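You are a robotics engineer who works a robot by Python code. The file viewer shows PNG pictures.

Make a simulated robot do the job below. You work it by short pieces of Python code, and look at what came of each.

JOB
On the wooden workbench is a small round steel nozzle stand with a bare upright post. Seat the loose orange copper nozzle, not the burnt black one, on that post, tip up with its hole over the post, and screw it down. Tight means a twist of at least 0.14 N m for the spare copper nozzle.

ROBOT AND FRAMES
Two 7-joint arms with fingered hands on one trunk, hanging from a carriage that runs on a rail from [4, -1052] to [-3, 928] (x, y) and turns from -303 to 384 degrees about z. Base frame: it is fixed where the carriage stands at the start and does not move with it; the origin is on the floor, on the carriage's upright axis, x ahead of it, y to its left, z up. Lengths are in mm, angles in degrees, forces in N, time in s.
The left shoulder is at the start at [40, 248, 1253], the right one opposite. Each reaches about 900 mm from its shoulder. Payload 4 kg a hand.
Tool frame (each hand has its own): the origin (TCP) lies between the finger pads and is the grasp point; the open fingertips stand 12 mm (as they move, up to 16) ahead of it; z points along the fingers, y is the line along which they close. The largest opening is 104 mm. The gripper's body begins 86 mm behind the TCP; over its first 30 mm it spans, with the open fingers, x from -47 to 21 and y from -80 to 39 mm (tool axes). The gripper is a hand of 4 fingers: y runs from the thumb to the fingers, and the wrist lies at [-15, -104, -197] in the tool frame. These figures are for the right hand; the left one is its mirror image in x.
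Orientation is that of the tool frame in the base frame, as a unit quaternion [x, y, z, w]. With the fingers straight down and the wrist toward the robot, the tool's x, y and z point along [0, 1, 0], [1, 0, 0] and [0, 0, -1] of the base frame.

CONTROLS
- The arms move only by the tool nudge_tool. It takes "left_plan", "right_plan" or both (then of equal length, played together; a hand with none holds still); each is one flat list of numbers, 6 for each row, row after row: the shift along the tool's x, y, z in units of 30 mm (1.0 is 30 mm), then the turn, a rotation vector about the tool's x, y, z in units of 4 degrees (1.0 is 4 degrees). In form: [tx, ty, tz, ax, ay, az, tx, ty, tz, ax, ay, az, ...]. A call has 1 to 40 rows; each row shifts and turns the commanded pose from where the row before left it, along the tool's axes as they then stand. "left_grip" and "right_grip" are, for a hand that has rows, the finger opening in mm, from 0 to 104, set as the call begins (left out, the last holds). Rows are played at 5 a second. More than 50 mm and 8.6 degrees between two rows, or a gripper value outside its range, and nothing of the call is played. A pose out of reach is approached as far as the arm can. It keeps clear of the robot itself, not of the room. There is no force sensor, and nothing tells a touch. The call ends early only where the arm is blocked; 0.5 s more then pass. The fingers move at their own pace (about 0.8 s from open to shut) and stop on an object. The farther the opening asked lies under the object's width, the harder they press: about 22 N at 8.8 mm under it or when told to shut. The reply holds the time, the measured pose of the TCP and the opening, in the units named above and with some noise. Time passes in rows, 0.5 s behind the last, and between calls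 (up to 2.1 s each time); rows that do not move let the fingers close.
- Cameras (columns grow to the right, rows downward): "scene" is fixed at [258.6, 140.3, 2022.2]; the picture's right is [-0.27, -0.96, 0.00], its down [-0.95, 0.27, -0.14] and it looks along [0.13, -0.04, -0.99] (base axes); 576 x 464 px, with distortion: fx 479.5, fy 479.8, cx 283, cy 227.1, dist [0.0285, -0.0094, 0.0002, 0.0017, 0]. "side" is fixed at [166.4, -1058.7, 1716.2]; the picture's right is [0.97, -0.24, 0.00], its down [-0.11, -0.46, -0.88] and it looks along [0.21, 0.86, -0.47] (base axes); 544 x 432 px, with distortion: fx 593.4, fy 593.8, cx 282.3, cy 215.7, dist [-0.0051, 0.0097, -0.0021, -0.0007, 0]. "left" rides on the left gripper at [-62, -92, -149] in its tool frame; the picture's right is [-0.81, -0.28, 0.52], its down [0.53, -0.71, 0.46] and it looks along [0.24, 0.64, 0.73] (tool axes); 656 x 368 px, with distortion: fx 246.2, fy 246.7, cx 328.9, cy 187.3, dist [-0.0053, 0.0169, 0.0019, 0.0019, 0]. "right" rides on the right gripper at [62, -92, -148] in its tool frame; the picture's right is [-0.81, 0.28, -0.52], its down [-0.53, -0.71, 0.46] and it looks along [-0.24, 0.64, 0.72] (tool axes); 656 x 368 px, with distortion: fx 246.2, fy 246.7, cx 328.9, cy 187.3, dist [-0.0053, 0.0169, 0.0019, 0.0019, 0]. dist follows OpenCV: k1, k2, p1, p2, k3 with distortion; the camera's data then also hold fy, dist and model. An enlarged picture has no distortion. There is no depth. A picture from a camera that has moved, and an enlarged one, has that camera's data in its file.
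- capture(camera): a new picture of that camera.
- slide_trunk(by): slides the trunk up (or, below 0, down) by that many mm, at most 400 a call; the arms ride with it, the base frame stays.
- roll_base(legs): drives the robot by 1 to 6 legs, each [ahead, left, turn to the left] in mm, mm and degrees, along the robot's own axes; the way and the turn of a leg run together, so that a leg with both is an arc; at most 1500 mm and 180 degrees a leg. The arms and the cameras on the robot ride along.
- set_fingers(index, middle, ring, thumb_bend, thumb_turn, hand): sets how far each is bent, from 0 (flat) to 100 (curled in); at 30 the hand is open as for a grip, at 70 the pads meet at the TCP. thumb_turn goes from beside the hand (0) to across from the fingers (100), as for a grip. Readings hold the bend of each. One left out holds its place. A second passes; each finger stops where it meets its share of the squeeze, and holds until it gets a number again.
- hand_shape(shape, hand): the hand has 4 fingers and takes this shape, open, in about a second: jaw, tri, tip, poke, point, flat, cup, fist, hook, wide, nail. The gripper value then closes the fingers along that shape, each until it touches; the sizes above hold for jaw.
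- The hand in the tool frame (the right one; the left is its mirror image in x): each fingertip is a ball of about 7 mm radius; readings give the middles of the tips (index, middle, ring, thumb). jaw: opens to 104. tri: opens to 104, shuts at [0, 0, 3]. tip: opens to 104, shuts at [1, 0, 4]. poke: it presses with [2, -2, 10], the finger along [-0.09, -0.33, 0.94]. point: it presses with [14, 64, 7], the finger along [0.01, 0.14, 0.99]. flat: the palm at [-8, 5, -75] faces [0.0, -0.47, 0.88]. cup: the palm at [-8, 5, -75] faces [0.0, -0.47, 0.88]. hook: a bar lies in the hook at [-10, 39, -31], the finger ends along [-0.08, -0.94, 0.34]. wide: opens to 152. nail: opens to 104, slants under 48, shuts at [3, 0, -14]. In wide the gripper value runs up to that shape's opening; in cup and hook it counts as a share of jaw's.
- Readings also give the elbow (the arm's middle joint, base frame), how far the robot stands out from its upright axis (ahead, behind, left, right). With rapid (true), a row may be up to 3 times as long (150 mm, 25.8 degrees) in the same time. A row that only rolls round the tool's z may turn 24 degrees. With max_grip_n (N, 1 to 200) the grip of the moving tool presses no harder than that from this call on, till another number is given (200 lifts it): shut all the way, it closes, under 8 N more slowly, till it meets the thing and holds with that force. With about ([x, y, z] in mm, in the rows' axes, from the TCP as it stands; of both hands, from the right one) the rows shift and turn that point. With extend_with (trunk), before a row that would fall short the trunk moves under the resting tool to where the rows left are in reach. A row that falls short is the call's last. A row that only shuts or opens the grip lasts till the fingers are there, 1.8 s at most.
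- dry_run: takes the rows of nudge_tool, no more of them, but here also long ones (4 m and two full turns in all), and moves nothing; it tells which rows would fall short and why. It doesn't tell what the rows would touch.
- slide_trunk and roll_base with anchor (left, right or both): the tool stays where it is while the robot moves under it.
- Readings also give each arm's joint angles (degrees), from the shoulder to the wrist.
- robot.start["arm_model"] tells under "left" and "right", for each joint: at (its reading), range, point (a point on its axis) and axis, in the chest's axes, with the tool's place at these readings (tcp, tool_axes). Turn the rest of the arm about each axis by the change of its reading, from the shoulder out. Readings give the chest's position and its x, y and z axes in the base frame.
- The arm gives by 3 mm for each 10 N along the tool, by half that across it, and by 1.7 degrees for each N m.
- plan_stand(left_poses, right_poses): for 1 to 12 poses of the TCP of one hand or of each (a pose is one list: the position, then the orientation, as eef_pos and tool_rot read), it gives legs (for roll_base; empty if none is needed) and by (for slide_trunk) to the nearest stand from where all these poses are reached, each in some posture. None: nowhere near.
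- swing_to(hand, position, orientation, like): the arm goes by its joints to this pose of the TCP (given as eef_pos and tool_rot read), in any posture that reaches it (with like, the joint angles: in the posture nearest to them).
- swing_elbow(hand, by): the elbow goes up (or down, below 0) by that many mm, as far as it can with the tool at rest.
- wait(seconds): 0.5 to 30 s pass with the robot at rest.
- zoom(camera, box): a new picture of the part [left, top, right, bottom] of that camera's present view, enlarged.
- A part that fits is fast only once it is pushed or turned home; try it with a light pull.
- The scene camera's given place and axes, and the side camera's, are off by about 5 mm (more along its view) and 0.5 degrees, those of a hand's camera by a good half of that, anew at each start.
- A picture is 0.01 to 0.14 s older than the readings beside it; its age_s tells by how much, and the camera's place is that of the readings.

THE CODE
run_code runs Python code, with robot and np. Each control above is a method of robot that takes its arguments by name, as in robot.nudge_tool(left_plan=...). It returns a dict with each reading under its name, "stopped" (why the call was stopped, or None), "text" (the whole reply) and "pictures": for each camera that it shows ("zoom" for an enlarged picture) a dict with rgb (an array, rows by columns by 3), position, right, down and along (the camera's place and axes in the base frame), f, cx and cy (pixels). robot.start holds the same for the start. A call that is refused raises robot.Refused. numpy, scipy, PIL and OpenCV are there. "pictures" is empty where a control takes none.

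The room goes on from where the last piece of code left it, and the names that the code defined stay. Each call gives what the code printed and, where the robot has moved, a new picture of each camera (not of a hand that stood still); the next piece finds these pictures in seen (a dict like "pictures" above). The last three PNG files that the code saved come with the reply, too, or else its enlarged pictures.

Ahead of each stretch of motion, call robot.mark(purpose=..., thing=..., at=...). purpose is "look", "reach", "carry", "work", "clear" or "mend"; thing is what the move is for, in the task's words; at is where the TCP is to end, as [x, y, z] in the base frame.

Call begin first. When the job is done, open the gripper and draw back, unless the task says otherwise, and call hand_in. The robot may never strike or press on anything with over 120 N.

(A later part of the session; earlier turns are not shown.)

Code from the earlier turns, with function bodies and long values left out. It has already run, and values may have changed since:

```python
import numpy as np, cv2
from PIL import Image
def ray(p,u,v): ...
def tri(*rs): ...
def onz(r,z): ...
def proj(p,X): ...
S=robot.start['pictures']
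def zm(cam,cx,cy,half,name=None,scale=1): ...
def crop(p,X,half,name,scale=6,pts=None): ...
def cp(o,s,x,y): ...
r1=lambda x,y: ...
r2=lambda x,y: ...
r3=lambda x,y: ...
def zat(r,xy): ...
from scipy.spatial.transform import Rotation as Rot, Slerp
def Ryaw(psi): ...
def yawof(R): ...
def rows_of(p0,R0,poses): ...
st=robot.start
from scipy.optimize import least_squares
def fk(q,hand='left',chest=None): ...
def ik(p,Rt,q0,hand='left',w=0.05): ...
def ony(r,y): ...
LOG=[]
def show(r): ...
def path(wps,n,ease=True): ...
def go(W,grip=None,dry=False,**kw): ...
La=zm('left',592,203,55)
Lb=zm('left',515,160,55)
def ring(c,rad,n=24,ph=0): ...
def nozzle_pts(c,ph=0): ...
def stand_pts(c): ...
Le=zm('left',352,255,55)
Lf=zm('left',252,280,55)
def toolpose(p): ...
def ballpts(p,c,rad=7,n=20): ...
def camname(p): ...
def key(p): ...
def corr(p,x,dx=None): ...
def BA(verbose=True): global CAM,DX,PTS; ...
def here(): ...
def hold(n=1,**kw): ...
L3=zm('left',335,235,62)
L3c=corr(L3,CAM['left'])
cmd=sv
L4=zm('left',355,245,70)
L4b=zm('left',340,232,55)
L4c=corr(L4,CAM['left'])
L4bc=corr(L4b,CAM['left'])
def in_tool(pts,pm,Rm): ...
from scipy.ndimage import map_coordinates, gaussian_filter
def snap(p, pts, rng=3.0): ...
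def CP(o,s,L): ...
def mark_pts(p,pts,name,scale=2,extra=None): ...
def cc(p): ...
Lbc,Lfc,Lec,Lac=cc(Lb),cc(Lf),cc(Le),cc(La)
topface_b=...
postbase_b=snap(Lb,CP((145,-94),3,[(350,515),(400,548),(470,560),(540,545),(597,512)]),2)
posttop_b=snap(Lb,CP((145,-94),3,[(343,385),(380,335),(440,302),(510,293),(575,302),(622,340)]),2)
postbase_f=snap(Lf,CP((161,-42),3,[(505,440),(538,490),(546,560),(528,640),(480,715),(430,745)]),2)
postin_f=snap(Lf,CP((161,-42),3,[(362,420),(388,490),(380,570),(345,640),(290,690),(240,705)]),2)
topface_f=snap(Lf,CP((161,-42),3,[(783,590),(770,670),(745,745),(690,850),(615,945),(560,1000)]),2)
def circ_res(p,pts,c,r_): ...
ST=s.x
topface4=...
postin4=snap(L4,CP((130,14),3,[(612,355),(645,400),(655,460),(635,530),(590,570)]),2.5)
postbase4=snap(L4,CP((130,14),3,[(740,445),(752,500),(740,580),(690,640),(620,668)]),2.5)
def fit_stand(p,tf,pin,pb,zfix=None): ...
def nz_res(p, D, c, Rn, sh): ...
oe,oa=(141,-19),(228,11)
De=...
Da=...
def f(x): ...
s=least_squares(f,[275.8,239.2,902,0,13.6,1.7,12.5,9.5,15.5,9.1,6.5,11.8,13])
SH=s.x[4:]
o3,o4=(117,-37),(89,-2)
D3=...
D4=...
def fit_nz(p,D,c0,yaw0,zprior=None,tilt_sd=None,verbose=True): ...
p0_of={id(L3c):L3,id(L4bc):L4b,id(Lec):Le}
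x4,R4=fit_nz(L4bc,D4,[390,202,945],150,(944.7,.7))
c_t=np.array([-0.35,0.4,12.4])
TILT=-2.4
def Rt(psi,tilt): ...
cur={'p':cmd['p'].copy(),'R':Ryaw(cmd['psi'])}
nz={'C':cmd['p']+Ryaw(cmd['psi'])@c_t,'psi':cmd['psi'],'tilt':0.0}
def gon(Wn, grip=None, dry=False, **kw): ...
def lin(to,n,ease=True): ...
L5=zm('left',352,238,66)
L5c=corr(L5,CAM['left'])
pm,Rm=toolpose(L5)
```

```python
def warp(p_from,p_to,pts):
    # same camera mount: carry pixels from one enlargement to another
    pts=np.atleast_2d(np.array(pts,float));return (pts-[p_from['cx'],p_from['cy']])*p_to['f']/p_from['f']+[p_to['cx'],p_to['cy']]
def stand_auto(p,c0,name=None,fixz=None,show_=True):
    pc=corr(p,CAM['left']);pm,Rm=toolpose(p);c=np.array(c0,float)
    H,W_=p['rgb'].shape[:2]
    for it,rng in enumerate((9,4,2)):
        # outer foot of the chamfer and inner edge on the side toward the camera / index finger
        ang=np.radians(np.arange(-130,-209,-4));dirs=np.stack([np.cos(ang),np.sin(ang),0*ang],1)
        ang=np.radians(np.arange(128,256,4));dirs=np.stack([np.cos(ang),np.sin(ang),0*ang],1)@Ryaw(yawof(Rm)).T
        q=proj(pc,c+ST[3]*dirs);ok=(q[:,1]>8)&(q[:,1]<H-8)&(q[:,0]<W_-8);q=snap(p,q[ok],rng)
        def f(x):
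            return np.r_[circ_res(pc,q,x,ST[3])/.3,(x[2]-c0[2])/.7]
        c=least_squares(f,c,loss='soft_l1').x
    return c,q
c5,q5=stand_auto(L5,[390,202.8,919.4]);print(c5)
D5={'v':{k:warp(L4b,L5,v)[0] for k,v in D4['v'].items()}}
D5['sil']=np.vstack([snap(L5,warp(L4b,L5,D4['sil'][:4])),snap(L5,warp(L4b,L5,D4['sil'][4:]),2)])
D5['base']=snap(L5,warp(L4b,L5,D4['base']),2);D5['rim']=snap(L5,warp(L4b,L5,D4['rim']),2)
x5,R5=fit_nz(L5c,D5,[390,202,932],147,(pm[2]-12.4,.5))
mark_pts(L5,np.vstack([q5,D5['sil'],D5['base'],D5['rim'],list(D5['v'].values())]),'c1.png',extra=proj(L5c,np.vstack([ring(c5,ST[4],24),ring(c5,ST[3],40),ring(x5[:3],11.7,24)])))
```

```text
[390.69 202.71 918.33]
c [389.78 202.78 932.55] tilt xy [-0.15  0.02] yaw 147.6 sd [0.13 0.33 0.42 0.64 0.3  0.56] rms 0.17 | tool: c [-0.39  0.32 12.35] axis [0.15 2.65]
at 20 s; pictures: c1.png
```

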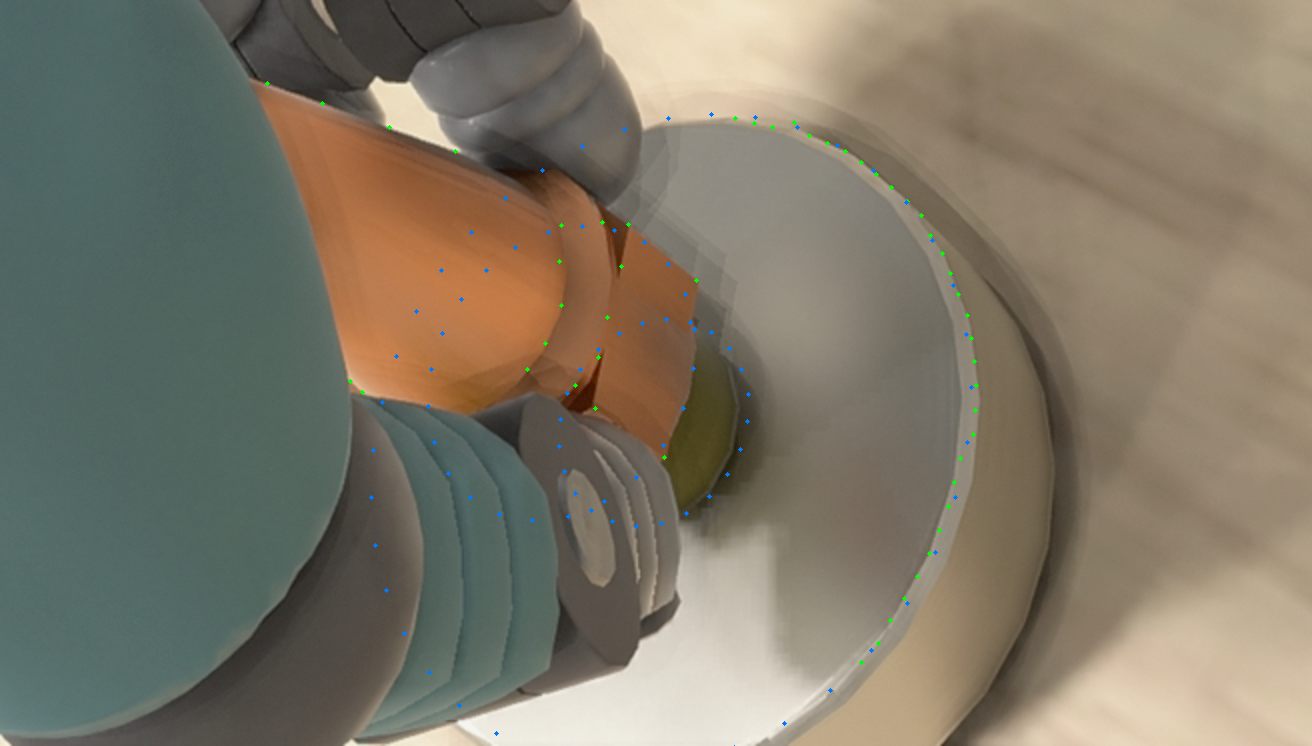

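```python
tf5=snap(L5,CP((0,0),2,[(690,124),(740,123),(800,135),(870,177),(925,240),(953,320),(961,400),(953,490),(928,570),(890,628),(840,681),(775,733)]),1.5)
pb5=snap(L5,CP((0,0),2,[(712,338),(731,370),(736,410),(727,460),(704,500),(684,516)]),1.5)
fit_stand(L5c,tf5,[],pb5);s5=fit_stand(L5c,tf5,[],pb5,919.5)
mark_pts(L5,np.vstack([tf5,pb5]),'c1.png',extra=proj(L5c,np.vstack([ring([s5[0],s5[1],919.5],ST[4],24),ring([s5[0],s5[1],919.5],ST[3],40)])))
```

```text
[389.98 202.09 919.78] [-0.4  -0.08  0.23  0.24  0.41 -0.31 -0.24 -0.3   0.16 -0.16  0.15  0.18  0.17  0.25 -0.11 -0.24 -0.18  0.36]
[390.01 202.25 919.  ] [-0.37 -0.05  0.25  0.25  0.41 -0.31 -0.24 -0.29  0.17 -0.15  0.18  0.22  0.15  0.22 -0.14 -0.26 -0.18  0.37]
at 20 s; pictures: c1.png
```

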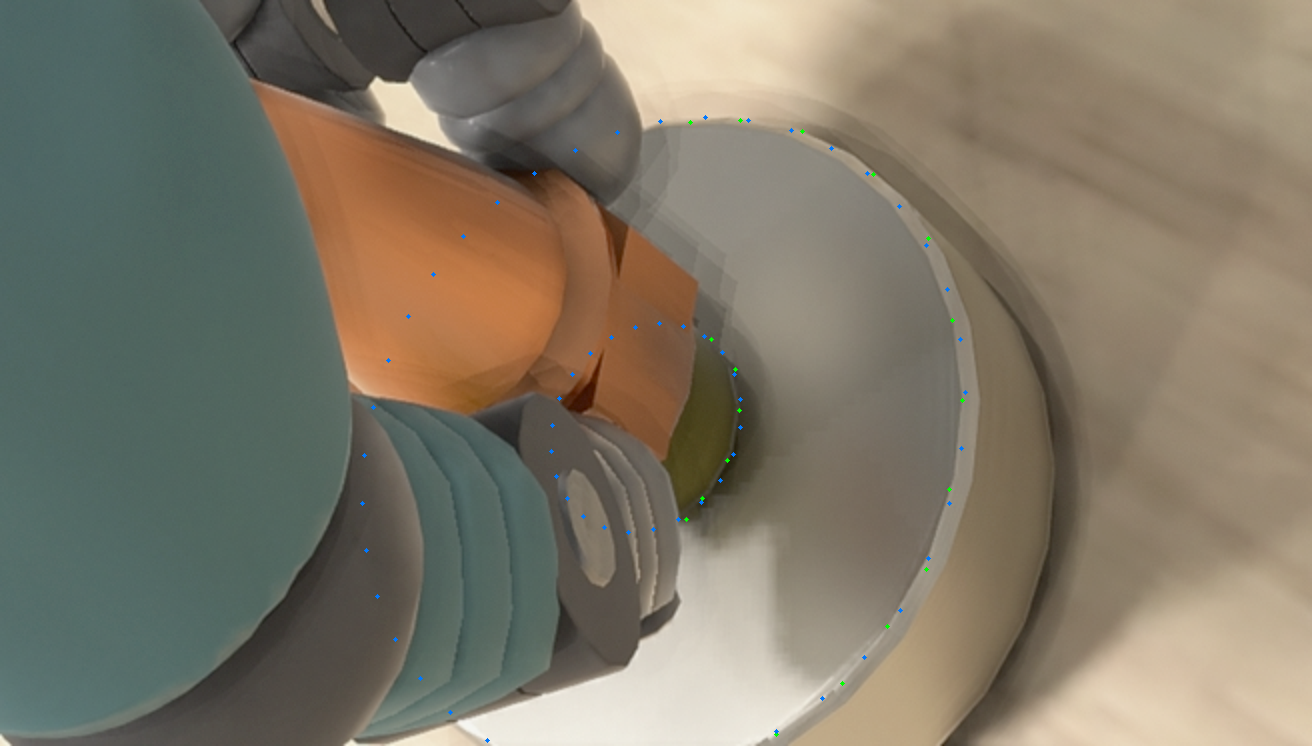

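```python
AX=np.array([388.8,202.6])
robot.mark(purpose='carry',thing='orange copper nozzle',at=[388,202,939.8])
r=gon(np.array([[*AX,z_,60,TILT] for z_ in (931.4,930.2,928.8,927.4)]))
def look(name='c1.png'):
    p=zm('left',352,238,66);pc=corr(p,CAM['left']);p0_of[id(pc)]=p
    pm,Rm=toolpose(p);print('pic tool',pm,'yaw %.1f'%yawof(Rm));return p,pc,pm,Rm
L6,L6c,pm,Rm=look()
mark_pts(L6,np.vstack([tf5,pb5,list(D5['v'].values()),D5['sil']]),'c1.png')
```

```text
t 21.1 stopped None | pos [388.8, 201.7, 944.6] cmd [388.  202.  939.8] | yaw 60.1 cmd 60.0 zaxis [0.024, 0.037, -0.999]
  width 14.3 bend [66.0, 65.0, 100.0, 63.0, 100.0] tips [[-7.7, 13.0, 3.8], [9.3, 13.6, 4.7], [24.8, -4.0, -66.5], [1.0, -16.8, 2.5]]
  joints [-10.5, 5.1, -25.7, 117.6, -40.1, -99.8, 77.0] elbow [8.7, 264.4, 1068.9] chest [-0.3, 0.7, 1393.6]
pic tool [390.45 202.81 944.91] yaw 60.2
at 21 s; pictures: scene, side, c1.png
```

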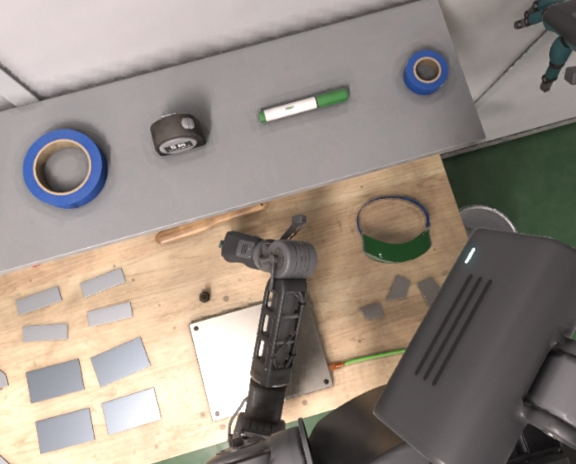

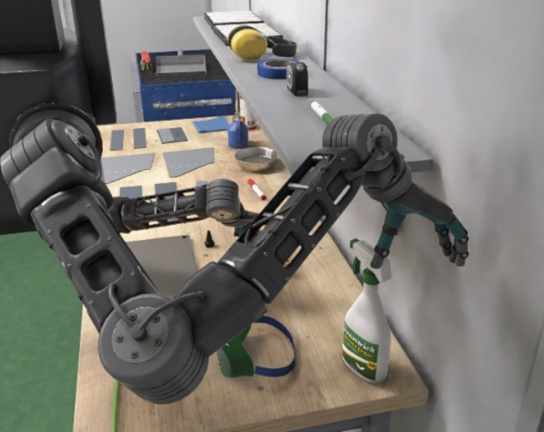

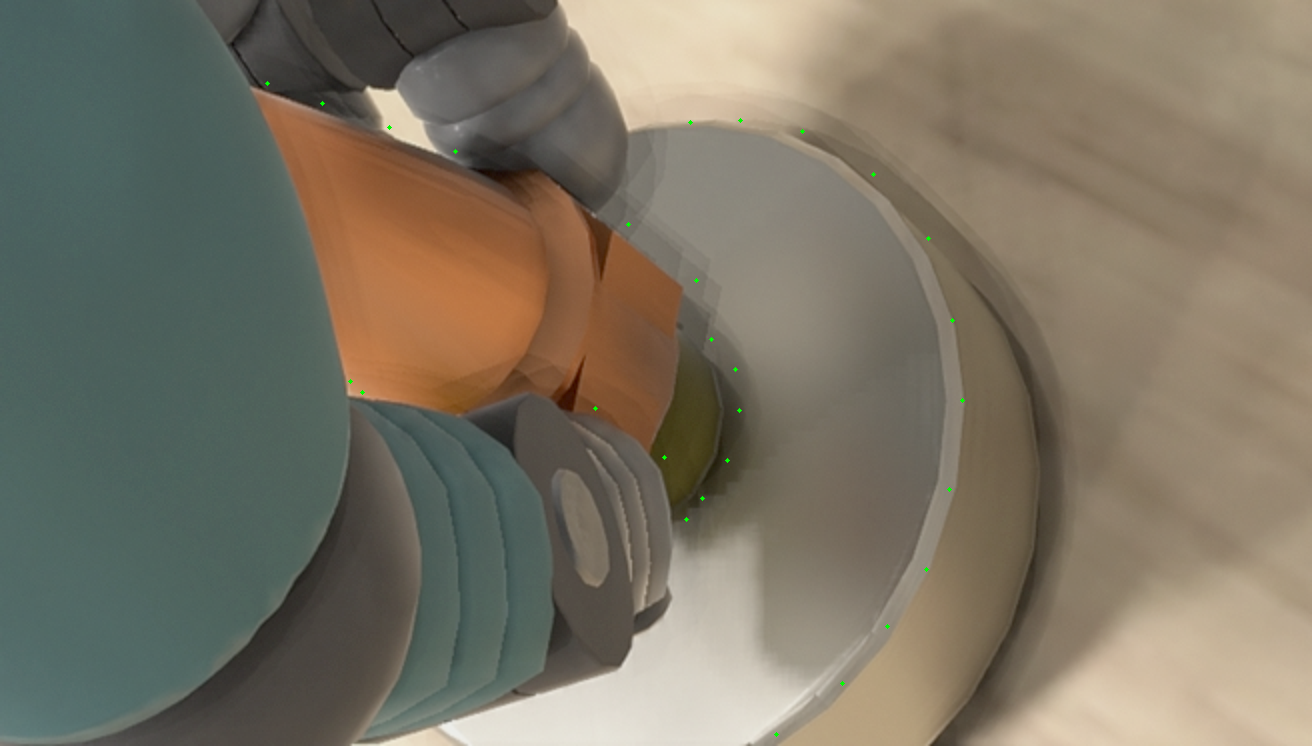

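```python
robot.mark(purpose='work',thing='orange copper nozzle',at=[389,203,941.5])
W=lin([*AX,929.2,-30,TILT],14);W[:,2]=np.minimum(929.2,927.4+0.9*np.arange(1,15))
r=gon(W)
L7,L7c,pm,Rm=look()
mark_pts(L7,np.vstack([tf5,pb5,list(D5['v'].values()),D5['sil']]),'c1.png')
```

```text
t 24.2 stopped None | pos [388.4, 202.6, 944.2] cmd [388.2 203.4 941.6] | yaw -29.8 cmd -30.0 zaxis [0.034, -0.019, -0.999]
  width 13.7 bend [67.0, 65.0, 100.0, 63.0, 100.0] tips [[-9.8, 11.4, 2.4], [9.0, 12.8, 4.2], [24.8, -4.0, -66.5], [0.0, -15.9, 3.6]]
  joints [-8.0, 54.7, -29.4, 125.6, 26.5, -47.3, 20.8] elbow [40.5, 505.2, 1192.1] chest [-0.4, 0.9, 1393.0]
pic tool [388.75 201.22 943.78] yaw -29.8
at 24 s; pictures: scene, left, side, c1.png
```

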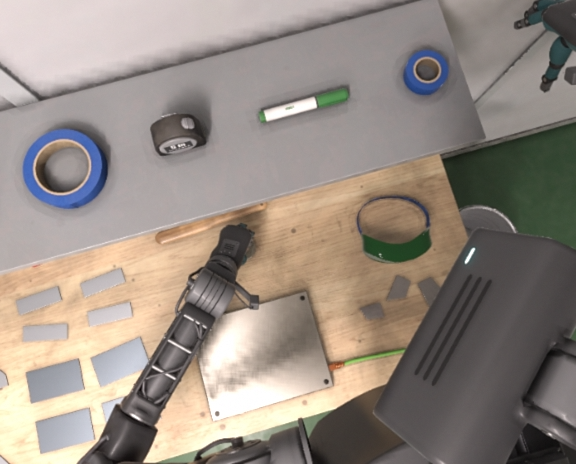

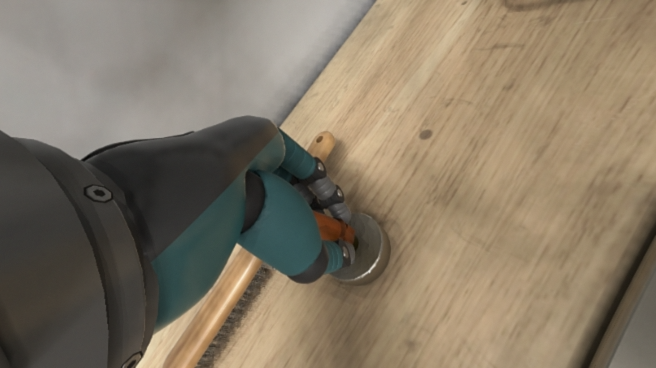

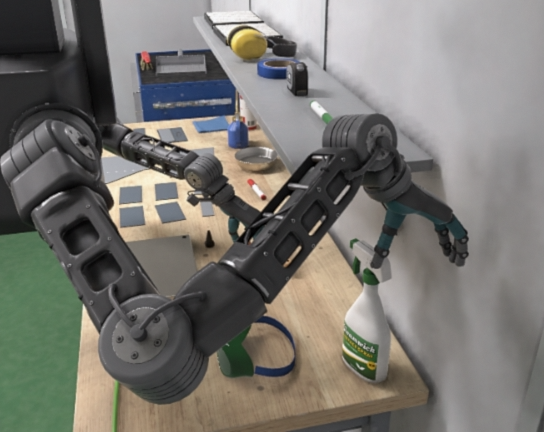

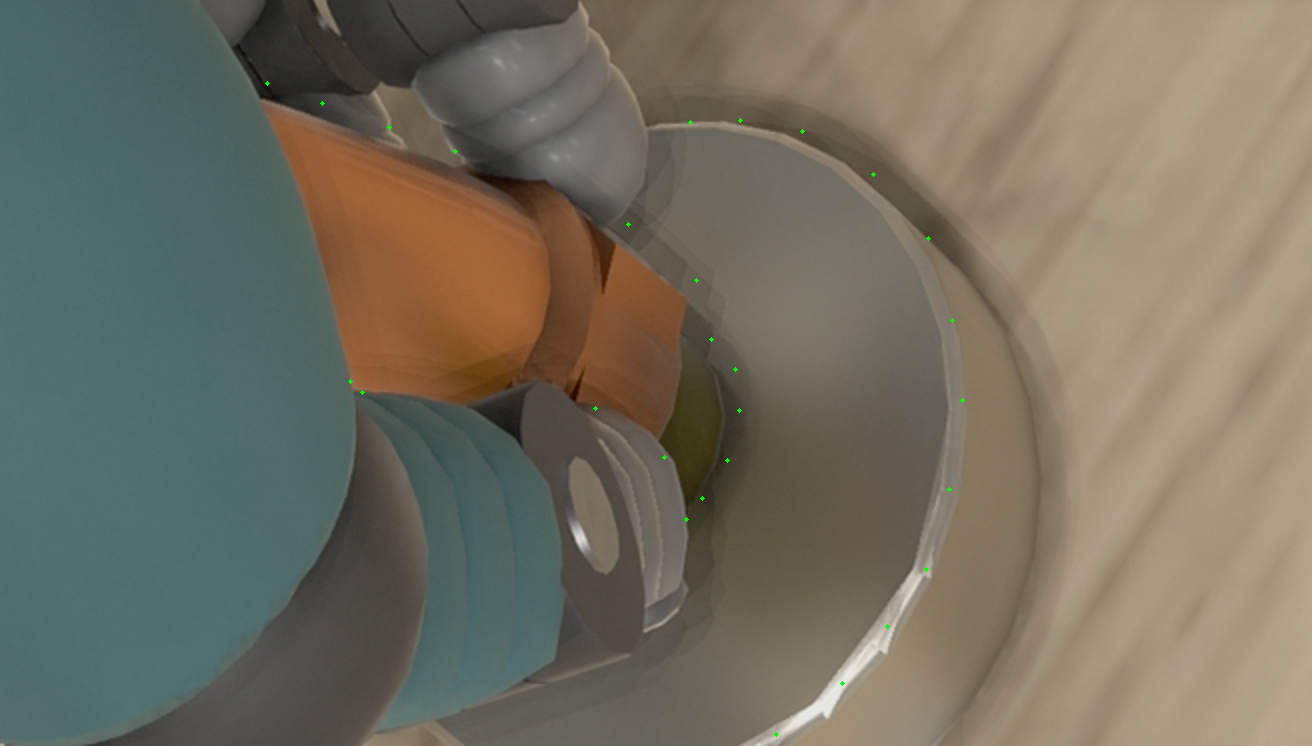

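```python
def grid(p,box,name,scale=4,pts=None):
    im=Image.fromarray(p['rgb']).crop(box);im=np.array(im.resize((im.width*scale,im.height*scale),Image.BICUBIC));im=(255*(im/255.)**0.7).astype(np.uint8)
    if pts is not None:
        for q in pts: cv2.circle(im,(int(round((q[0]-box[0]+.5)*scale-.5)),int(round((q[1]-box[1]+.5)*scale-.5))),2,(0,255,0),-1)
    Image.fromarray(im).save(name)
def Z2(L): return CP((0,0),2,L)
tf7=snap(L7,Z2([(660,130),(700,126),(770,140),(835,172),(885,222),(922,288),(944,360),(945,440),(930,520),(912,575),(872,642),(820,698),(760,735)]),1.5)
pb7=snap(L7,Z2([(690,340),(712,368),(722,410),(714,460),(697,495)]),1.5)
s7=fit_stand(L7c,tf7,[],pb7)
D7={'v':{(180,1):cp((0,0),2,616,243),(180,0):cp((0,0),2,686,297),(120,1):cp((0,0),2,578,404)},
 'sil':snap(L7,Z2([(272,103),(340,126),(400,148),(455,167)]),2),'base':snap(L7,Z2([(537,225),(549,262),(548,308),(535,350),(520,372)]),2),'rim':snap(L7,Z2([(588,235),(598,275),(592,330),(580,365),(565,388)]),2)}
x7,R7=fit_nz(L7c,D7,[389,202,932],57)
x7,R7=fit_nz(L7c,D7,[389,202,932],57,(pm[2]-11.7,.5))
tf6=snap(L6,tf5+[-8,0.3],1.5);pb6=snap(L6,pb5+[-8.3,0.5],1.5);s6=fit_stand(L6c,tf6,[],pb6)
D6={'v':{(180,1):cp((0,0),2,612,231),(180,0):cp((0,0),2,682,287),(120,1):cp((0,0),2,572,412)},
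 'sil':snap(L6,Z2([(262,92),(330,115),(390,140),(450,161)]),2),'base':snap(L6,Z2([(535,215),(547,260),(543,310),(528,350),(512,372)]),2),'rim':snap(L6,Z2([(585,225),(596,275),(588,330),(575,365),(558,392)]),2)}
x6,R6=fit_nz(L6c,D6,[390,202,932],147,(944.9-11.7,.5))
grid(L7,(120,20,400,280),'c1.png',4,np.vstack([D7['sil'],D7['base'],D7['rim'],list(D7['v'].values()),pb7]))
grid(L6,(120,20,400,280),'c2.png',4,np.vstack([D6['sil'],D6['base'],D6['rim'],list(D6['v'].values()),pb6]))
```

```text
[389.68 201.56 918.39] [-0.21  0.28 -0.16 -0.1  -0.1  -0.06 -0.01 -0.06 -0.14  0.22  0.29  0.23 -0.25  0.23  0.36 -0.37  0.02 -0.15]
c [396.69 201.36 919.97] tilt xy [0.47 5.81] yaw 57.1 sd [1.28 0.19 1.67 0.33 0.88 0.8 ] rms 0.17 | tool: c [ 3.98  5.78 24.1 ] axis [2.7  7.73]
c [388.32 202.14 931.13] tilt xy [0.89 5.64] yaw 59.8 sd [0.47 0.16 0.48 0.35 0.84 0.73] rms 0.28 | tool: c [ 0.53 -1.38 12.61] axis [2.25 7.79]
[390.61 203.08 920.9 ] [-0.41 -0.12  0.2   0.33  0.55 -0.34 -0.27 -0.22 -0.17 -0.08  0.21  0.24  0.03  0.33 -0.15 -0.18 -0.05  0.18]
c [390.23 203.71 933.21] tilt xy [-1.26  0.04] yaw 146.8 sd [0.16 0.48 0.48 0.86 0.33 0.72] rms 0.13 | tool: c [ 0.65  0.13 11.73] axis [0.56 3.77]
at 24 s; pictures: c1.png, c2.png
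```

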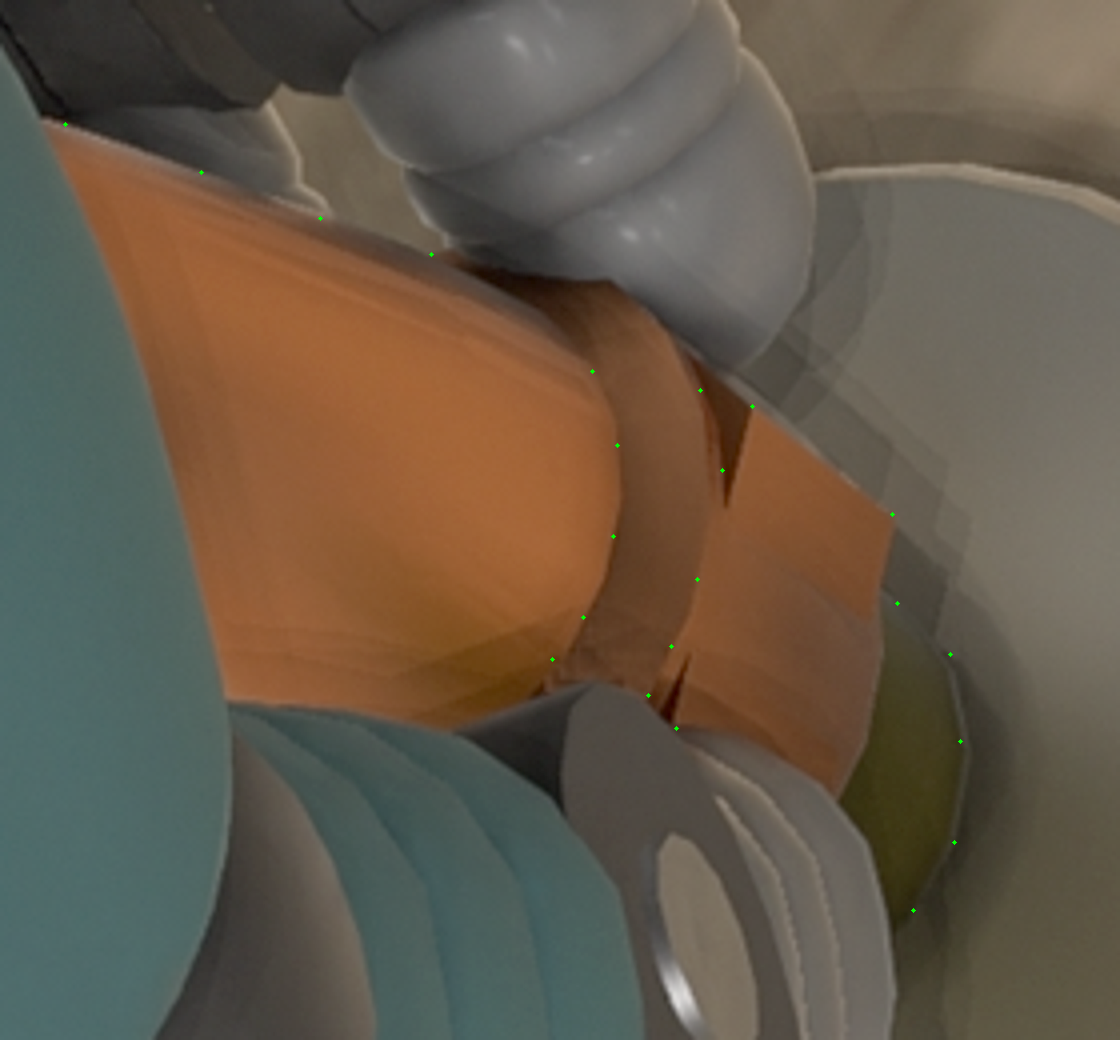

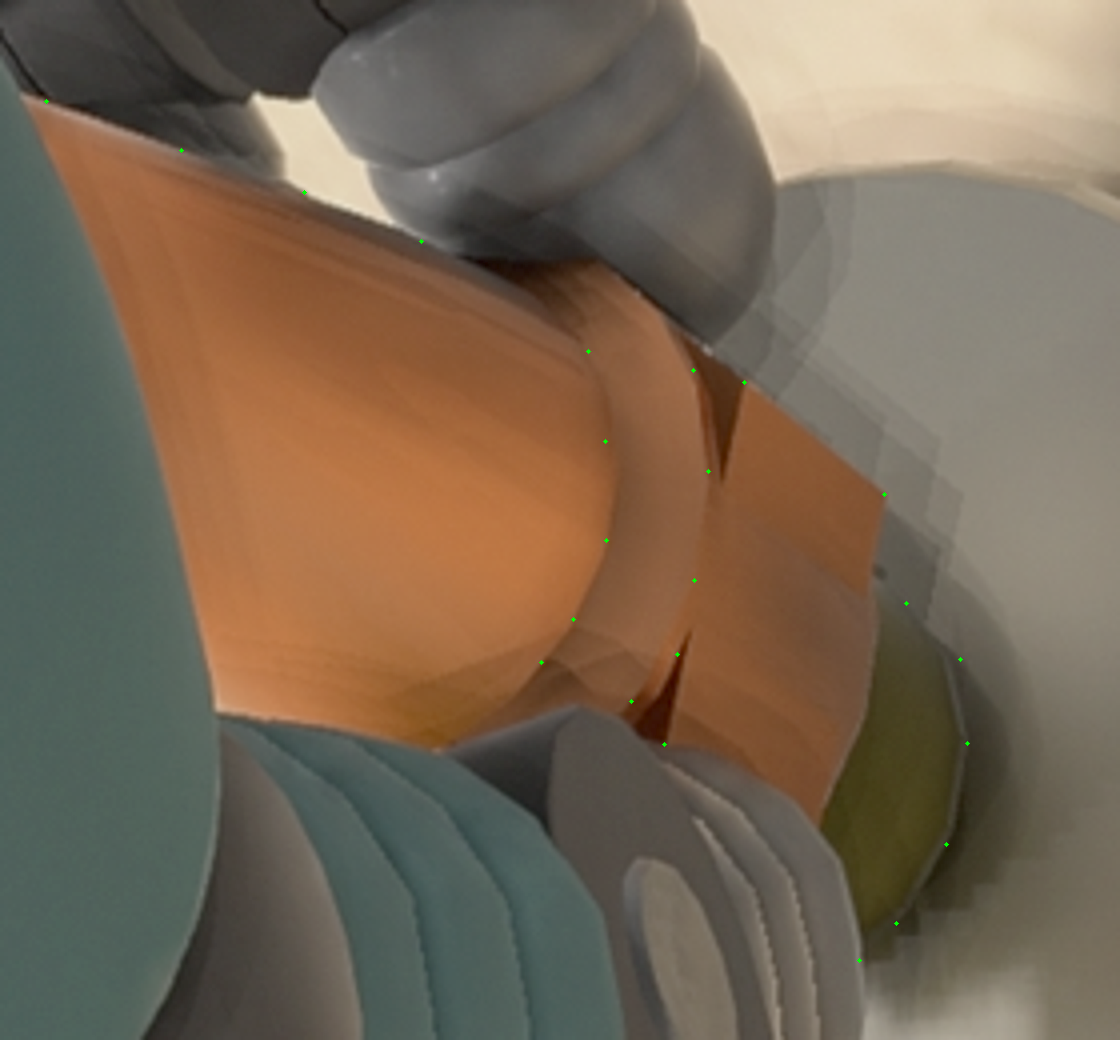

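```python
_old=nz_res
def nz_res(p,D,c,Rn,sh):
    res=list(_old(p,D,c,Rn,sh));Rh,zb,zt=sh[:3]
    V=lambda an,z_: c+Rn@np.array([Rh*np.cos(np.radians(an)),Rh*np.sin(np.radians(an)),z_])
    for (a0,t0,a1,t1),qs in D.get('e',{}).items():
        A_,B_=V(a0,zt if t0 else zb),V(a1,zt if t1 else zb)
        for q in qs:
            o,d=ray(p,*q);n=np.cross(d,B_-A_);res.append((A_-o)@n/np.linalg.norm(n))
    for q in D.get('foot',[]):
        o,d=ray(p,*q);res.append(0.8*(np.linalg.norm(onz((Rn.T@(o-c),Rn.T@d),FOOT[1])[:2])-FOOT[0]))
    return np.array(res)
# the underside's round edge, calibrated on the bench view
fe=snap(Le,CP(oe,3,[(926,665),(927,720),(918,770)]),2)
print([np.linalg.norm((onz(ray(Lec,*q),902.29+zz)-[275.79,239.28,0])[:2]).round(2) for zz in (0,.5,1) for q in fe])
FOOT=(11.6,0.4)
Z4=lambda L: CP((120,20),4,L)
D7['v']={(180,1):Z4([(754,408)])[0],(180,0):Z4([(894,516)])[0]};D7['e']={(180,1,120,1):Z4([(738,470),(686,680),(676,720)]),(180,0,120,0):Z4([(886,570)]),(180,0,180,1):Z4([(820,458)])}
D7['foot']=snap(L7,Z4([(882,630),(877,690),(864,745),(846,785)]),1.5)
D6['v']={(180,1):Z4([(745,384)])[0],(180,0):Z4([(886,496)])[0]};D6['e']={(180,1,120,1):Z4([(732,440),(684,665),(670,735)]),(180,0,120,0):Z4([(875,560),(826,805)])}
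D6['foot']=snap(L6,Z4([(876,610),(873,660),(863,715),(843,760)]),1.5)
print('stand6',s6);fit_nz(L6c,D6,[390,202,932],147);x6,R6=fit_nz(L6c,D6,[390,202,932],147,(944.9-11.7,.5))
print('stand7',s7);fit_nz(L7c,D7,[389,202,932],57);x7,R7=fit_nz(L7c,D7,[389,202,932],57,(943.8-11.7,.5))
for p_,tf,pb in((L6c,tf6,pb6),(L7c,tf7,pb7)): fit_stand(p_,tf,[],pb,919.6)
S7=zm('side',247,250,45,'c1.png',2)
```

```text
[np.float64(11.82), np.float64(11.66), np.float64(11.65), np.float64(12.0), np.float64(11.87), np.float64(11.88), np.float64(12.19), np.float64(12.09), np.float64(12.12)]
stand6 [390.61 203.08 920.9 ]
c [390.12 202.56 934.32] tilt xy [-1.95  0.08] yaw 147.2 sd [0.18 1.7  2.62 0.92 0.35 0.8 ] rms 0.12 | tool: c [ 0.17 -0.87 10.56] axis [0.87 4.38]
c [390.16 203.26 933.24] tilt xy [-2.29  0.12] yaw 147.3 sd [0.15 0.35 0.49 0.48 0.33 0.72] rms 0.12 | tool: c [ 0.49 -0.3  11.67] axis [1.  4.7]
stand7 [389.68 201.56 918.39]
c [391.53 201.52 927.65] tilt xy [0.01 4.01] yaw 55.2 sd [1.64 0.17 2.58 0.37 0.98 0.88] rms 0.14 | tool: c [ 1.58  1.56 16.22] axis [2.2  5.95]
c [388.8  201.64 931.97] tilt xy [-0.18  2.56] yaw 54.5 sd [0.35 0.16 0.49 0.37 0.5  0.81] rms 0.14 | tool: c [ 0.34 -0.68 11.79] axis [1.66 4.6 ]
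[390.75 203.83 919.  ] [-0.26 -0.    0.28  0.37  0.57 -0.33 -0.26 -0.19 -0.12 -0.    0.32  0.39 -0.06  0.2  -0.29 -0.28 -0.09  0.19]
[388.98 201.68 919.  ] [-0.35  0.16 -0.23 -0.14 -0.11 -0.06 -0.02 -0.07 -0.17  0.17  0.21  0.11 -0.39  0.31  0.47 -0.24  0.12 -0.09]
at 24 s; pictures: c1.png
```

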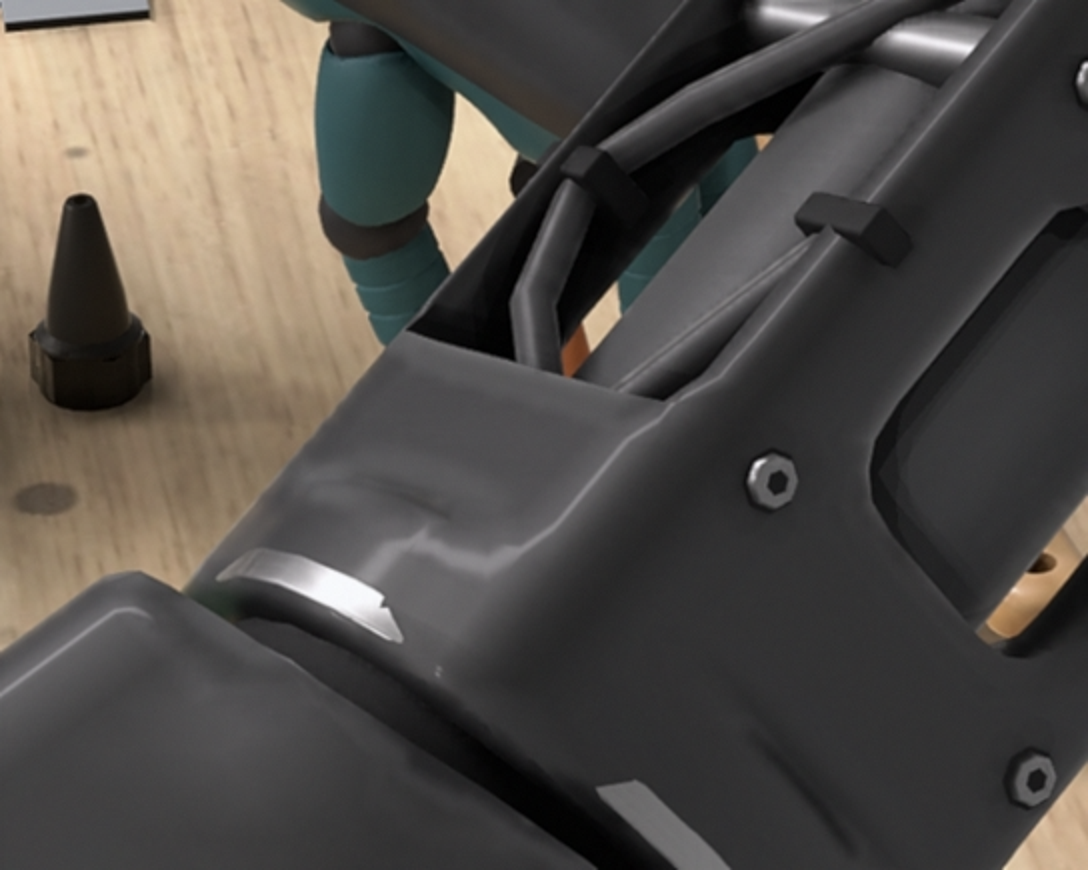

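```python
rr=LOG[-1];ch=np.array(rr['chest position']);qr=np.array(rr['right_joint angles']);pr=np.array(rr['right_eef_pos']);print(pr,qr,rr['right_elbow'])
def segdist(A_,B_,o,d):
    X=A_+np.outer(np.linspace(0,1,60),B_-A_)-o;v=X-np.outer(X@d,d);k=np.argmin(np.linalg.norm(v,axis=1));return np.linalg.norm(v[k]),v[k]
o=S['side']['position'];off=ch-np.array(st['chest position'])
for mv in ([0,0,0],[0,0,-100],[0,0,-140],[0,-50,-100],[0,-60,-140]):
    q,e=ik(pr+mv-off,Ryaw(0),qr,'right');P_=fk(q,'right')[2]+off
    out=[]
    for T_ in ([388,203,975],[360,203,920],[388,203,920],[415,203,905]):
        d=np.array(T_)-o;d/=np.linalg.norm(d);dd,v=segdist(P_[3],P_[5],o,d);out.append(round(dd*np.sign(-v[2])))
    print(mv,'elbow',np.round(P_[3]),'wrist',np.round(P_[5]),'forearm below the sight lines by',out)
```

```text
[ 537.4 -375.6 1248.9] [ 35.3  62.7 -15.5 113.9  58.1 -86.7  28.2] [155.0, -533.6, 1280.7]
[0, 0, 0] elbow [ 154. -532. 1283.] wrist [ 433. -391. 1446.] forearm below the sight lines by [14, 6, -2, -14]
[0, 0, -100] elbow [ 122. -534. 1261.] wrist [ 433. -391. 1346.] forearm below the sight lines by [49, 35, 29, 18]
[0, 0, -140] elbow [ 114. -531. 1251.] wrist [ 433. -391. 1306.] forearm below the sight lines by [68, 51, 46, 36]
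[0, -50, -100] elbow [ 103. -544. 1274.] wrist [ 433. -441. 1346.] forearm below the sight lines by [58, 42, 38, 28]
[0, -60, -140] elbow [  95. -543. 1267.] wrist [ 433. -451. 1306.] forearm below the sight lines by [81, 63, 60, 51]
at 24 s; pictures: none, as the robot has not moved
```

```python
robot.mark(purpose='look',thing='orange copper nozzle on the post',at=[537,-435,1089])
s_=np.linspace(0,1,8);s_=np.diff(0.5*s_+0.5*(3*s_**2-2*s_**3))
plan=[float(v) for k in s_ for v in (-2*k,0,160/30*k,0,0,0)]
r=robot.nudge_tool(right_plan=plan);show(r);print(r['right_eef_pos'],r['right_elbow'])
S8=zm('side',247,250,45);S8c=corr(S8,CAM['side'])
L8,L8c,pm,Rm=look()
crop(S8c,[388,203,940],110,'c1.png',5)
```

```text
t 26.0 stopped None | pos [388.0, 202.7, 944.2] cmd [388.2 203.4 941.6] | yaw -29.8 cmd -30.0 zaxis [0.034, -0.022, -0.999]
  width 13.0 bend [68.0, 65.0, 100.0, 63.0, 100.0] tips [[-8.7, 10.7, 2.9], [8.7, 13.8, 3.9], [24.8, -4.0, -66.5], [-0.8, -15.5, 3.2]]
  joints [-8.0, 54.7, -29.5, 125.5, 26.7, -47.3, 20.8] elbow [40.5, 505.2, 1192.1] chest [-0.5, 0.7, 1393.0]
[536.0, -435.0, 1088.3] [93.9, -540.8, 1262.5]
pic tool [388.52 200.63 943.77] yaw -29.9
c1.png origin 171 116 scale 5
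at 26 s; pictures: scene, right, side, c1.png
```

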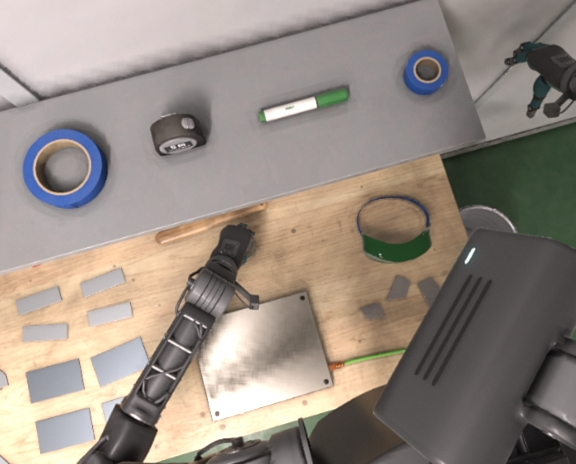

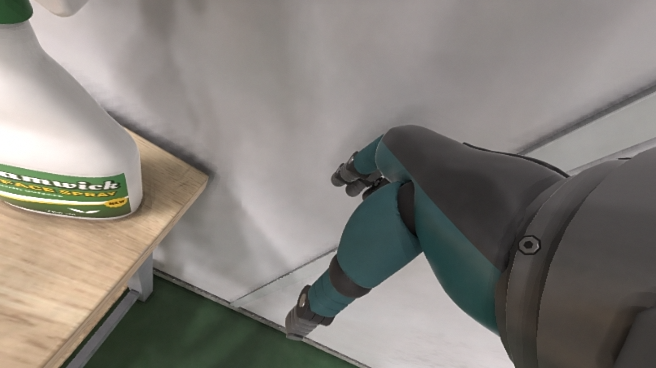

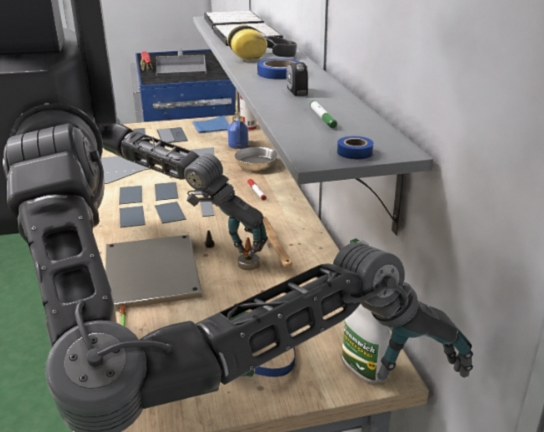

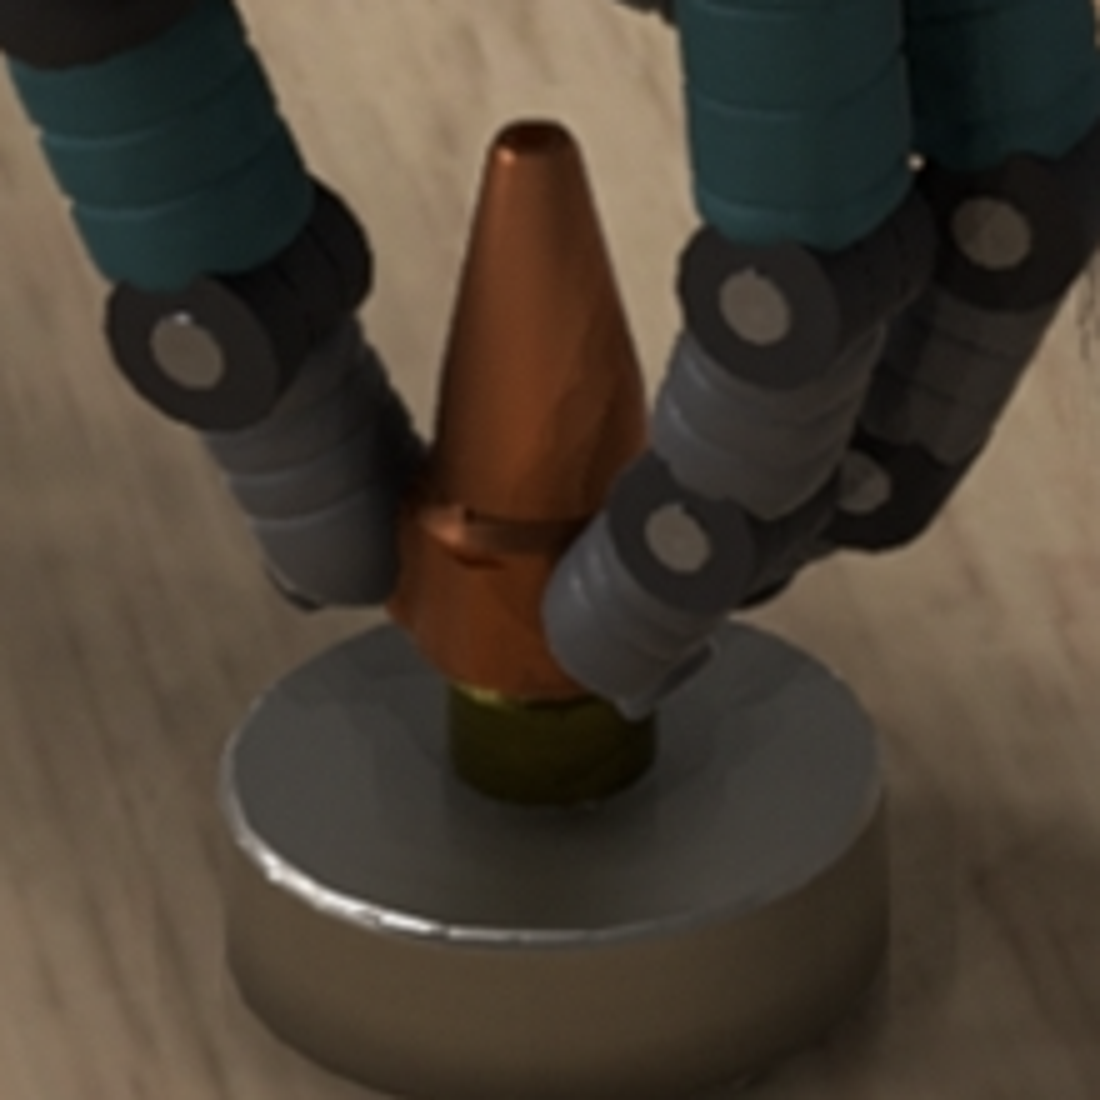

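```python
o8=(171,116)
print('post top/stand centre predicted',(proj(S8c,[[388.03,203.09,930.8],[388.03,203.09,919.6]])-o8+.5)*5)
DS8={'tip':cp(o8,5,535,134),'sil':np.vstack([snap(S8,CP(o8,5,[(484,180),(462,270),(440,380),(433,440)]),2),snap(S8,CP(o8,5,[(590,180),(612,270),(630,335),(642,385)]),2)]),
     'foot':snap(S8,CP(o8,5,[(450,678),(500,696),(560,701)]),1.5)}
tfS=snap(S8,CP(o8,5,[(300,672),(245,720),(232,780),(270,855),(350,905),(450,928),(560,935),(680,920),(790,880),(865,820),(878,750),(840,680),(780,640)]),1.5)
pbS=snap(S8,CP(o8,5,[(455,765),(490,793),(550,805),(610,795),(650,765)]),1.5)
sS=fit_stand(S8c,tfS,[],pbS,919.6)
tf8=snap(L8,tf7,1.5);pb8=snap(L8,pb7,1.5);s8=fit_stand(L8c,tf8,[],pb8,919.6)
grid(L8,(120,20,400,280),'c2.png',4,np.vstack([D7['sil'],D7['base'],D7['rim'],list(D7['v'].values()),pb8]))
def joint(Lc_,DL,sL,Sc_,DS,sS,yaw0):
    def RN(x): return Rot.from_rotvec(np.radians([x[3],x[4],0])).as_matrix()@Rot.from_euler('z',x[5],degrees=True).as_matrix()
    def f(x): return np.r_[nz_res(Lc_,DL,np.r_[sL[:2],919.6]+x[:3],RN(x),SH),nz_res(Sc_,DS,np.r_[sS[:2],919.6]+x[:3],RN(x),SH)]/.2
    s=least_squares(f,[0,0,12,0,0,yaw0]);sd=np.sqrt(np.diag(np.linalg.inv(s.jac.T@s.jac)))
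    print('offset from post axis / height over disc',s.x[:3],'tilt',s.x[3:5],'yaw %.1f'%s.x[5],'sd',sd,'rms %.2f'%(.2*np.sqrt(np.mean(s.fun**2))));return s.x,RN(s.x)
s7b=fit_stand(L7c,tf7,[],pb7,919.6)
xj,Rj=joint(L7c,D7,s7b,S8c,DS8,sS,55)
crop(S8c,[388,203,940],110,'c1.png',5,np.vstack([np.r_[sS[:2],919.6]+xj[:3]+nozzle_pts([0,0,0])@Rj.T,ring([sS[0],sS[1],930.8],8.0,16)]))
```

```text
post top/stand centre predicted [[555.03 646.62]
 [558.83 761.01]]
[388.14 203.67 919.  ] [-0.04 -0.29 -0.04  0.15  0.03 -0.14 -0.25 -0.44  2.07  1.25 -0.38 -0.72 -0.76  0.35 -0.34 -1.21 -0.92 -0.5 ]
[388.84 201.07 919.  ] [-0.29 -0.18 -0.    0.22  0.26 -0.26 -0.09 -0.3  -0.19 -0.    0.19  0.06 -0.23  0.02  0.66 -0.32 -0.12  0.37]
[388.98 201.68 919.  ] [-0.35  0.16 -0.23 -0.14 -0.11 -0.06 -0.02 -0.07 -0.17  0.17  0.21  0.11 -0.39  0.31  0.47 -0.24  0.12 -0.09]
offset from post axis / height over disc [ 0.23 -0.36 12.72] tilt [-0.81 -0.55] yaw 53.3 sd [0.14 0.18 0.09 0.4  0.27 0.87] rms 0.40
c1.png origin 171 116 scale 5
at 26 s; pictures: c2.png, c1.png
```

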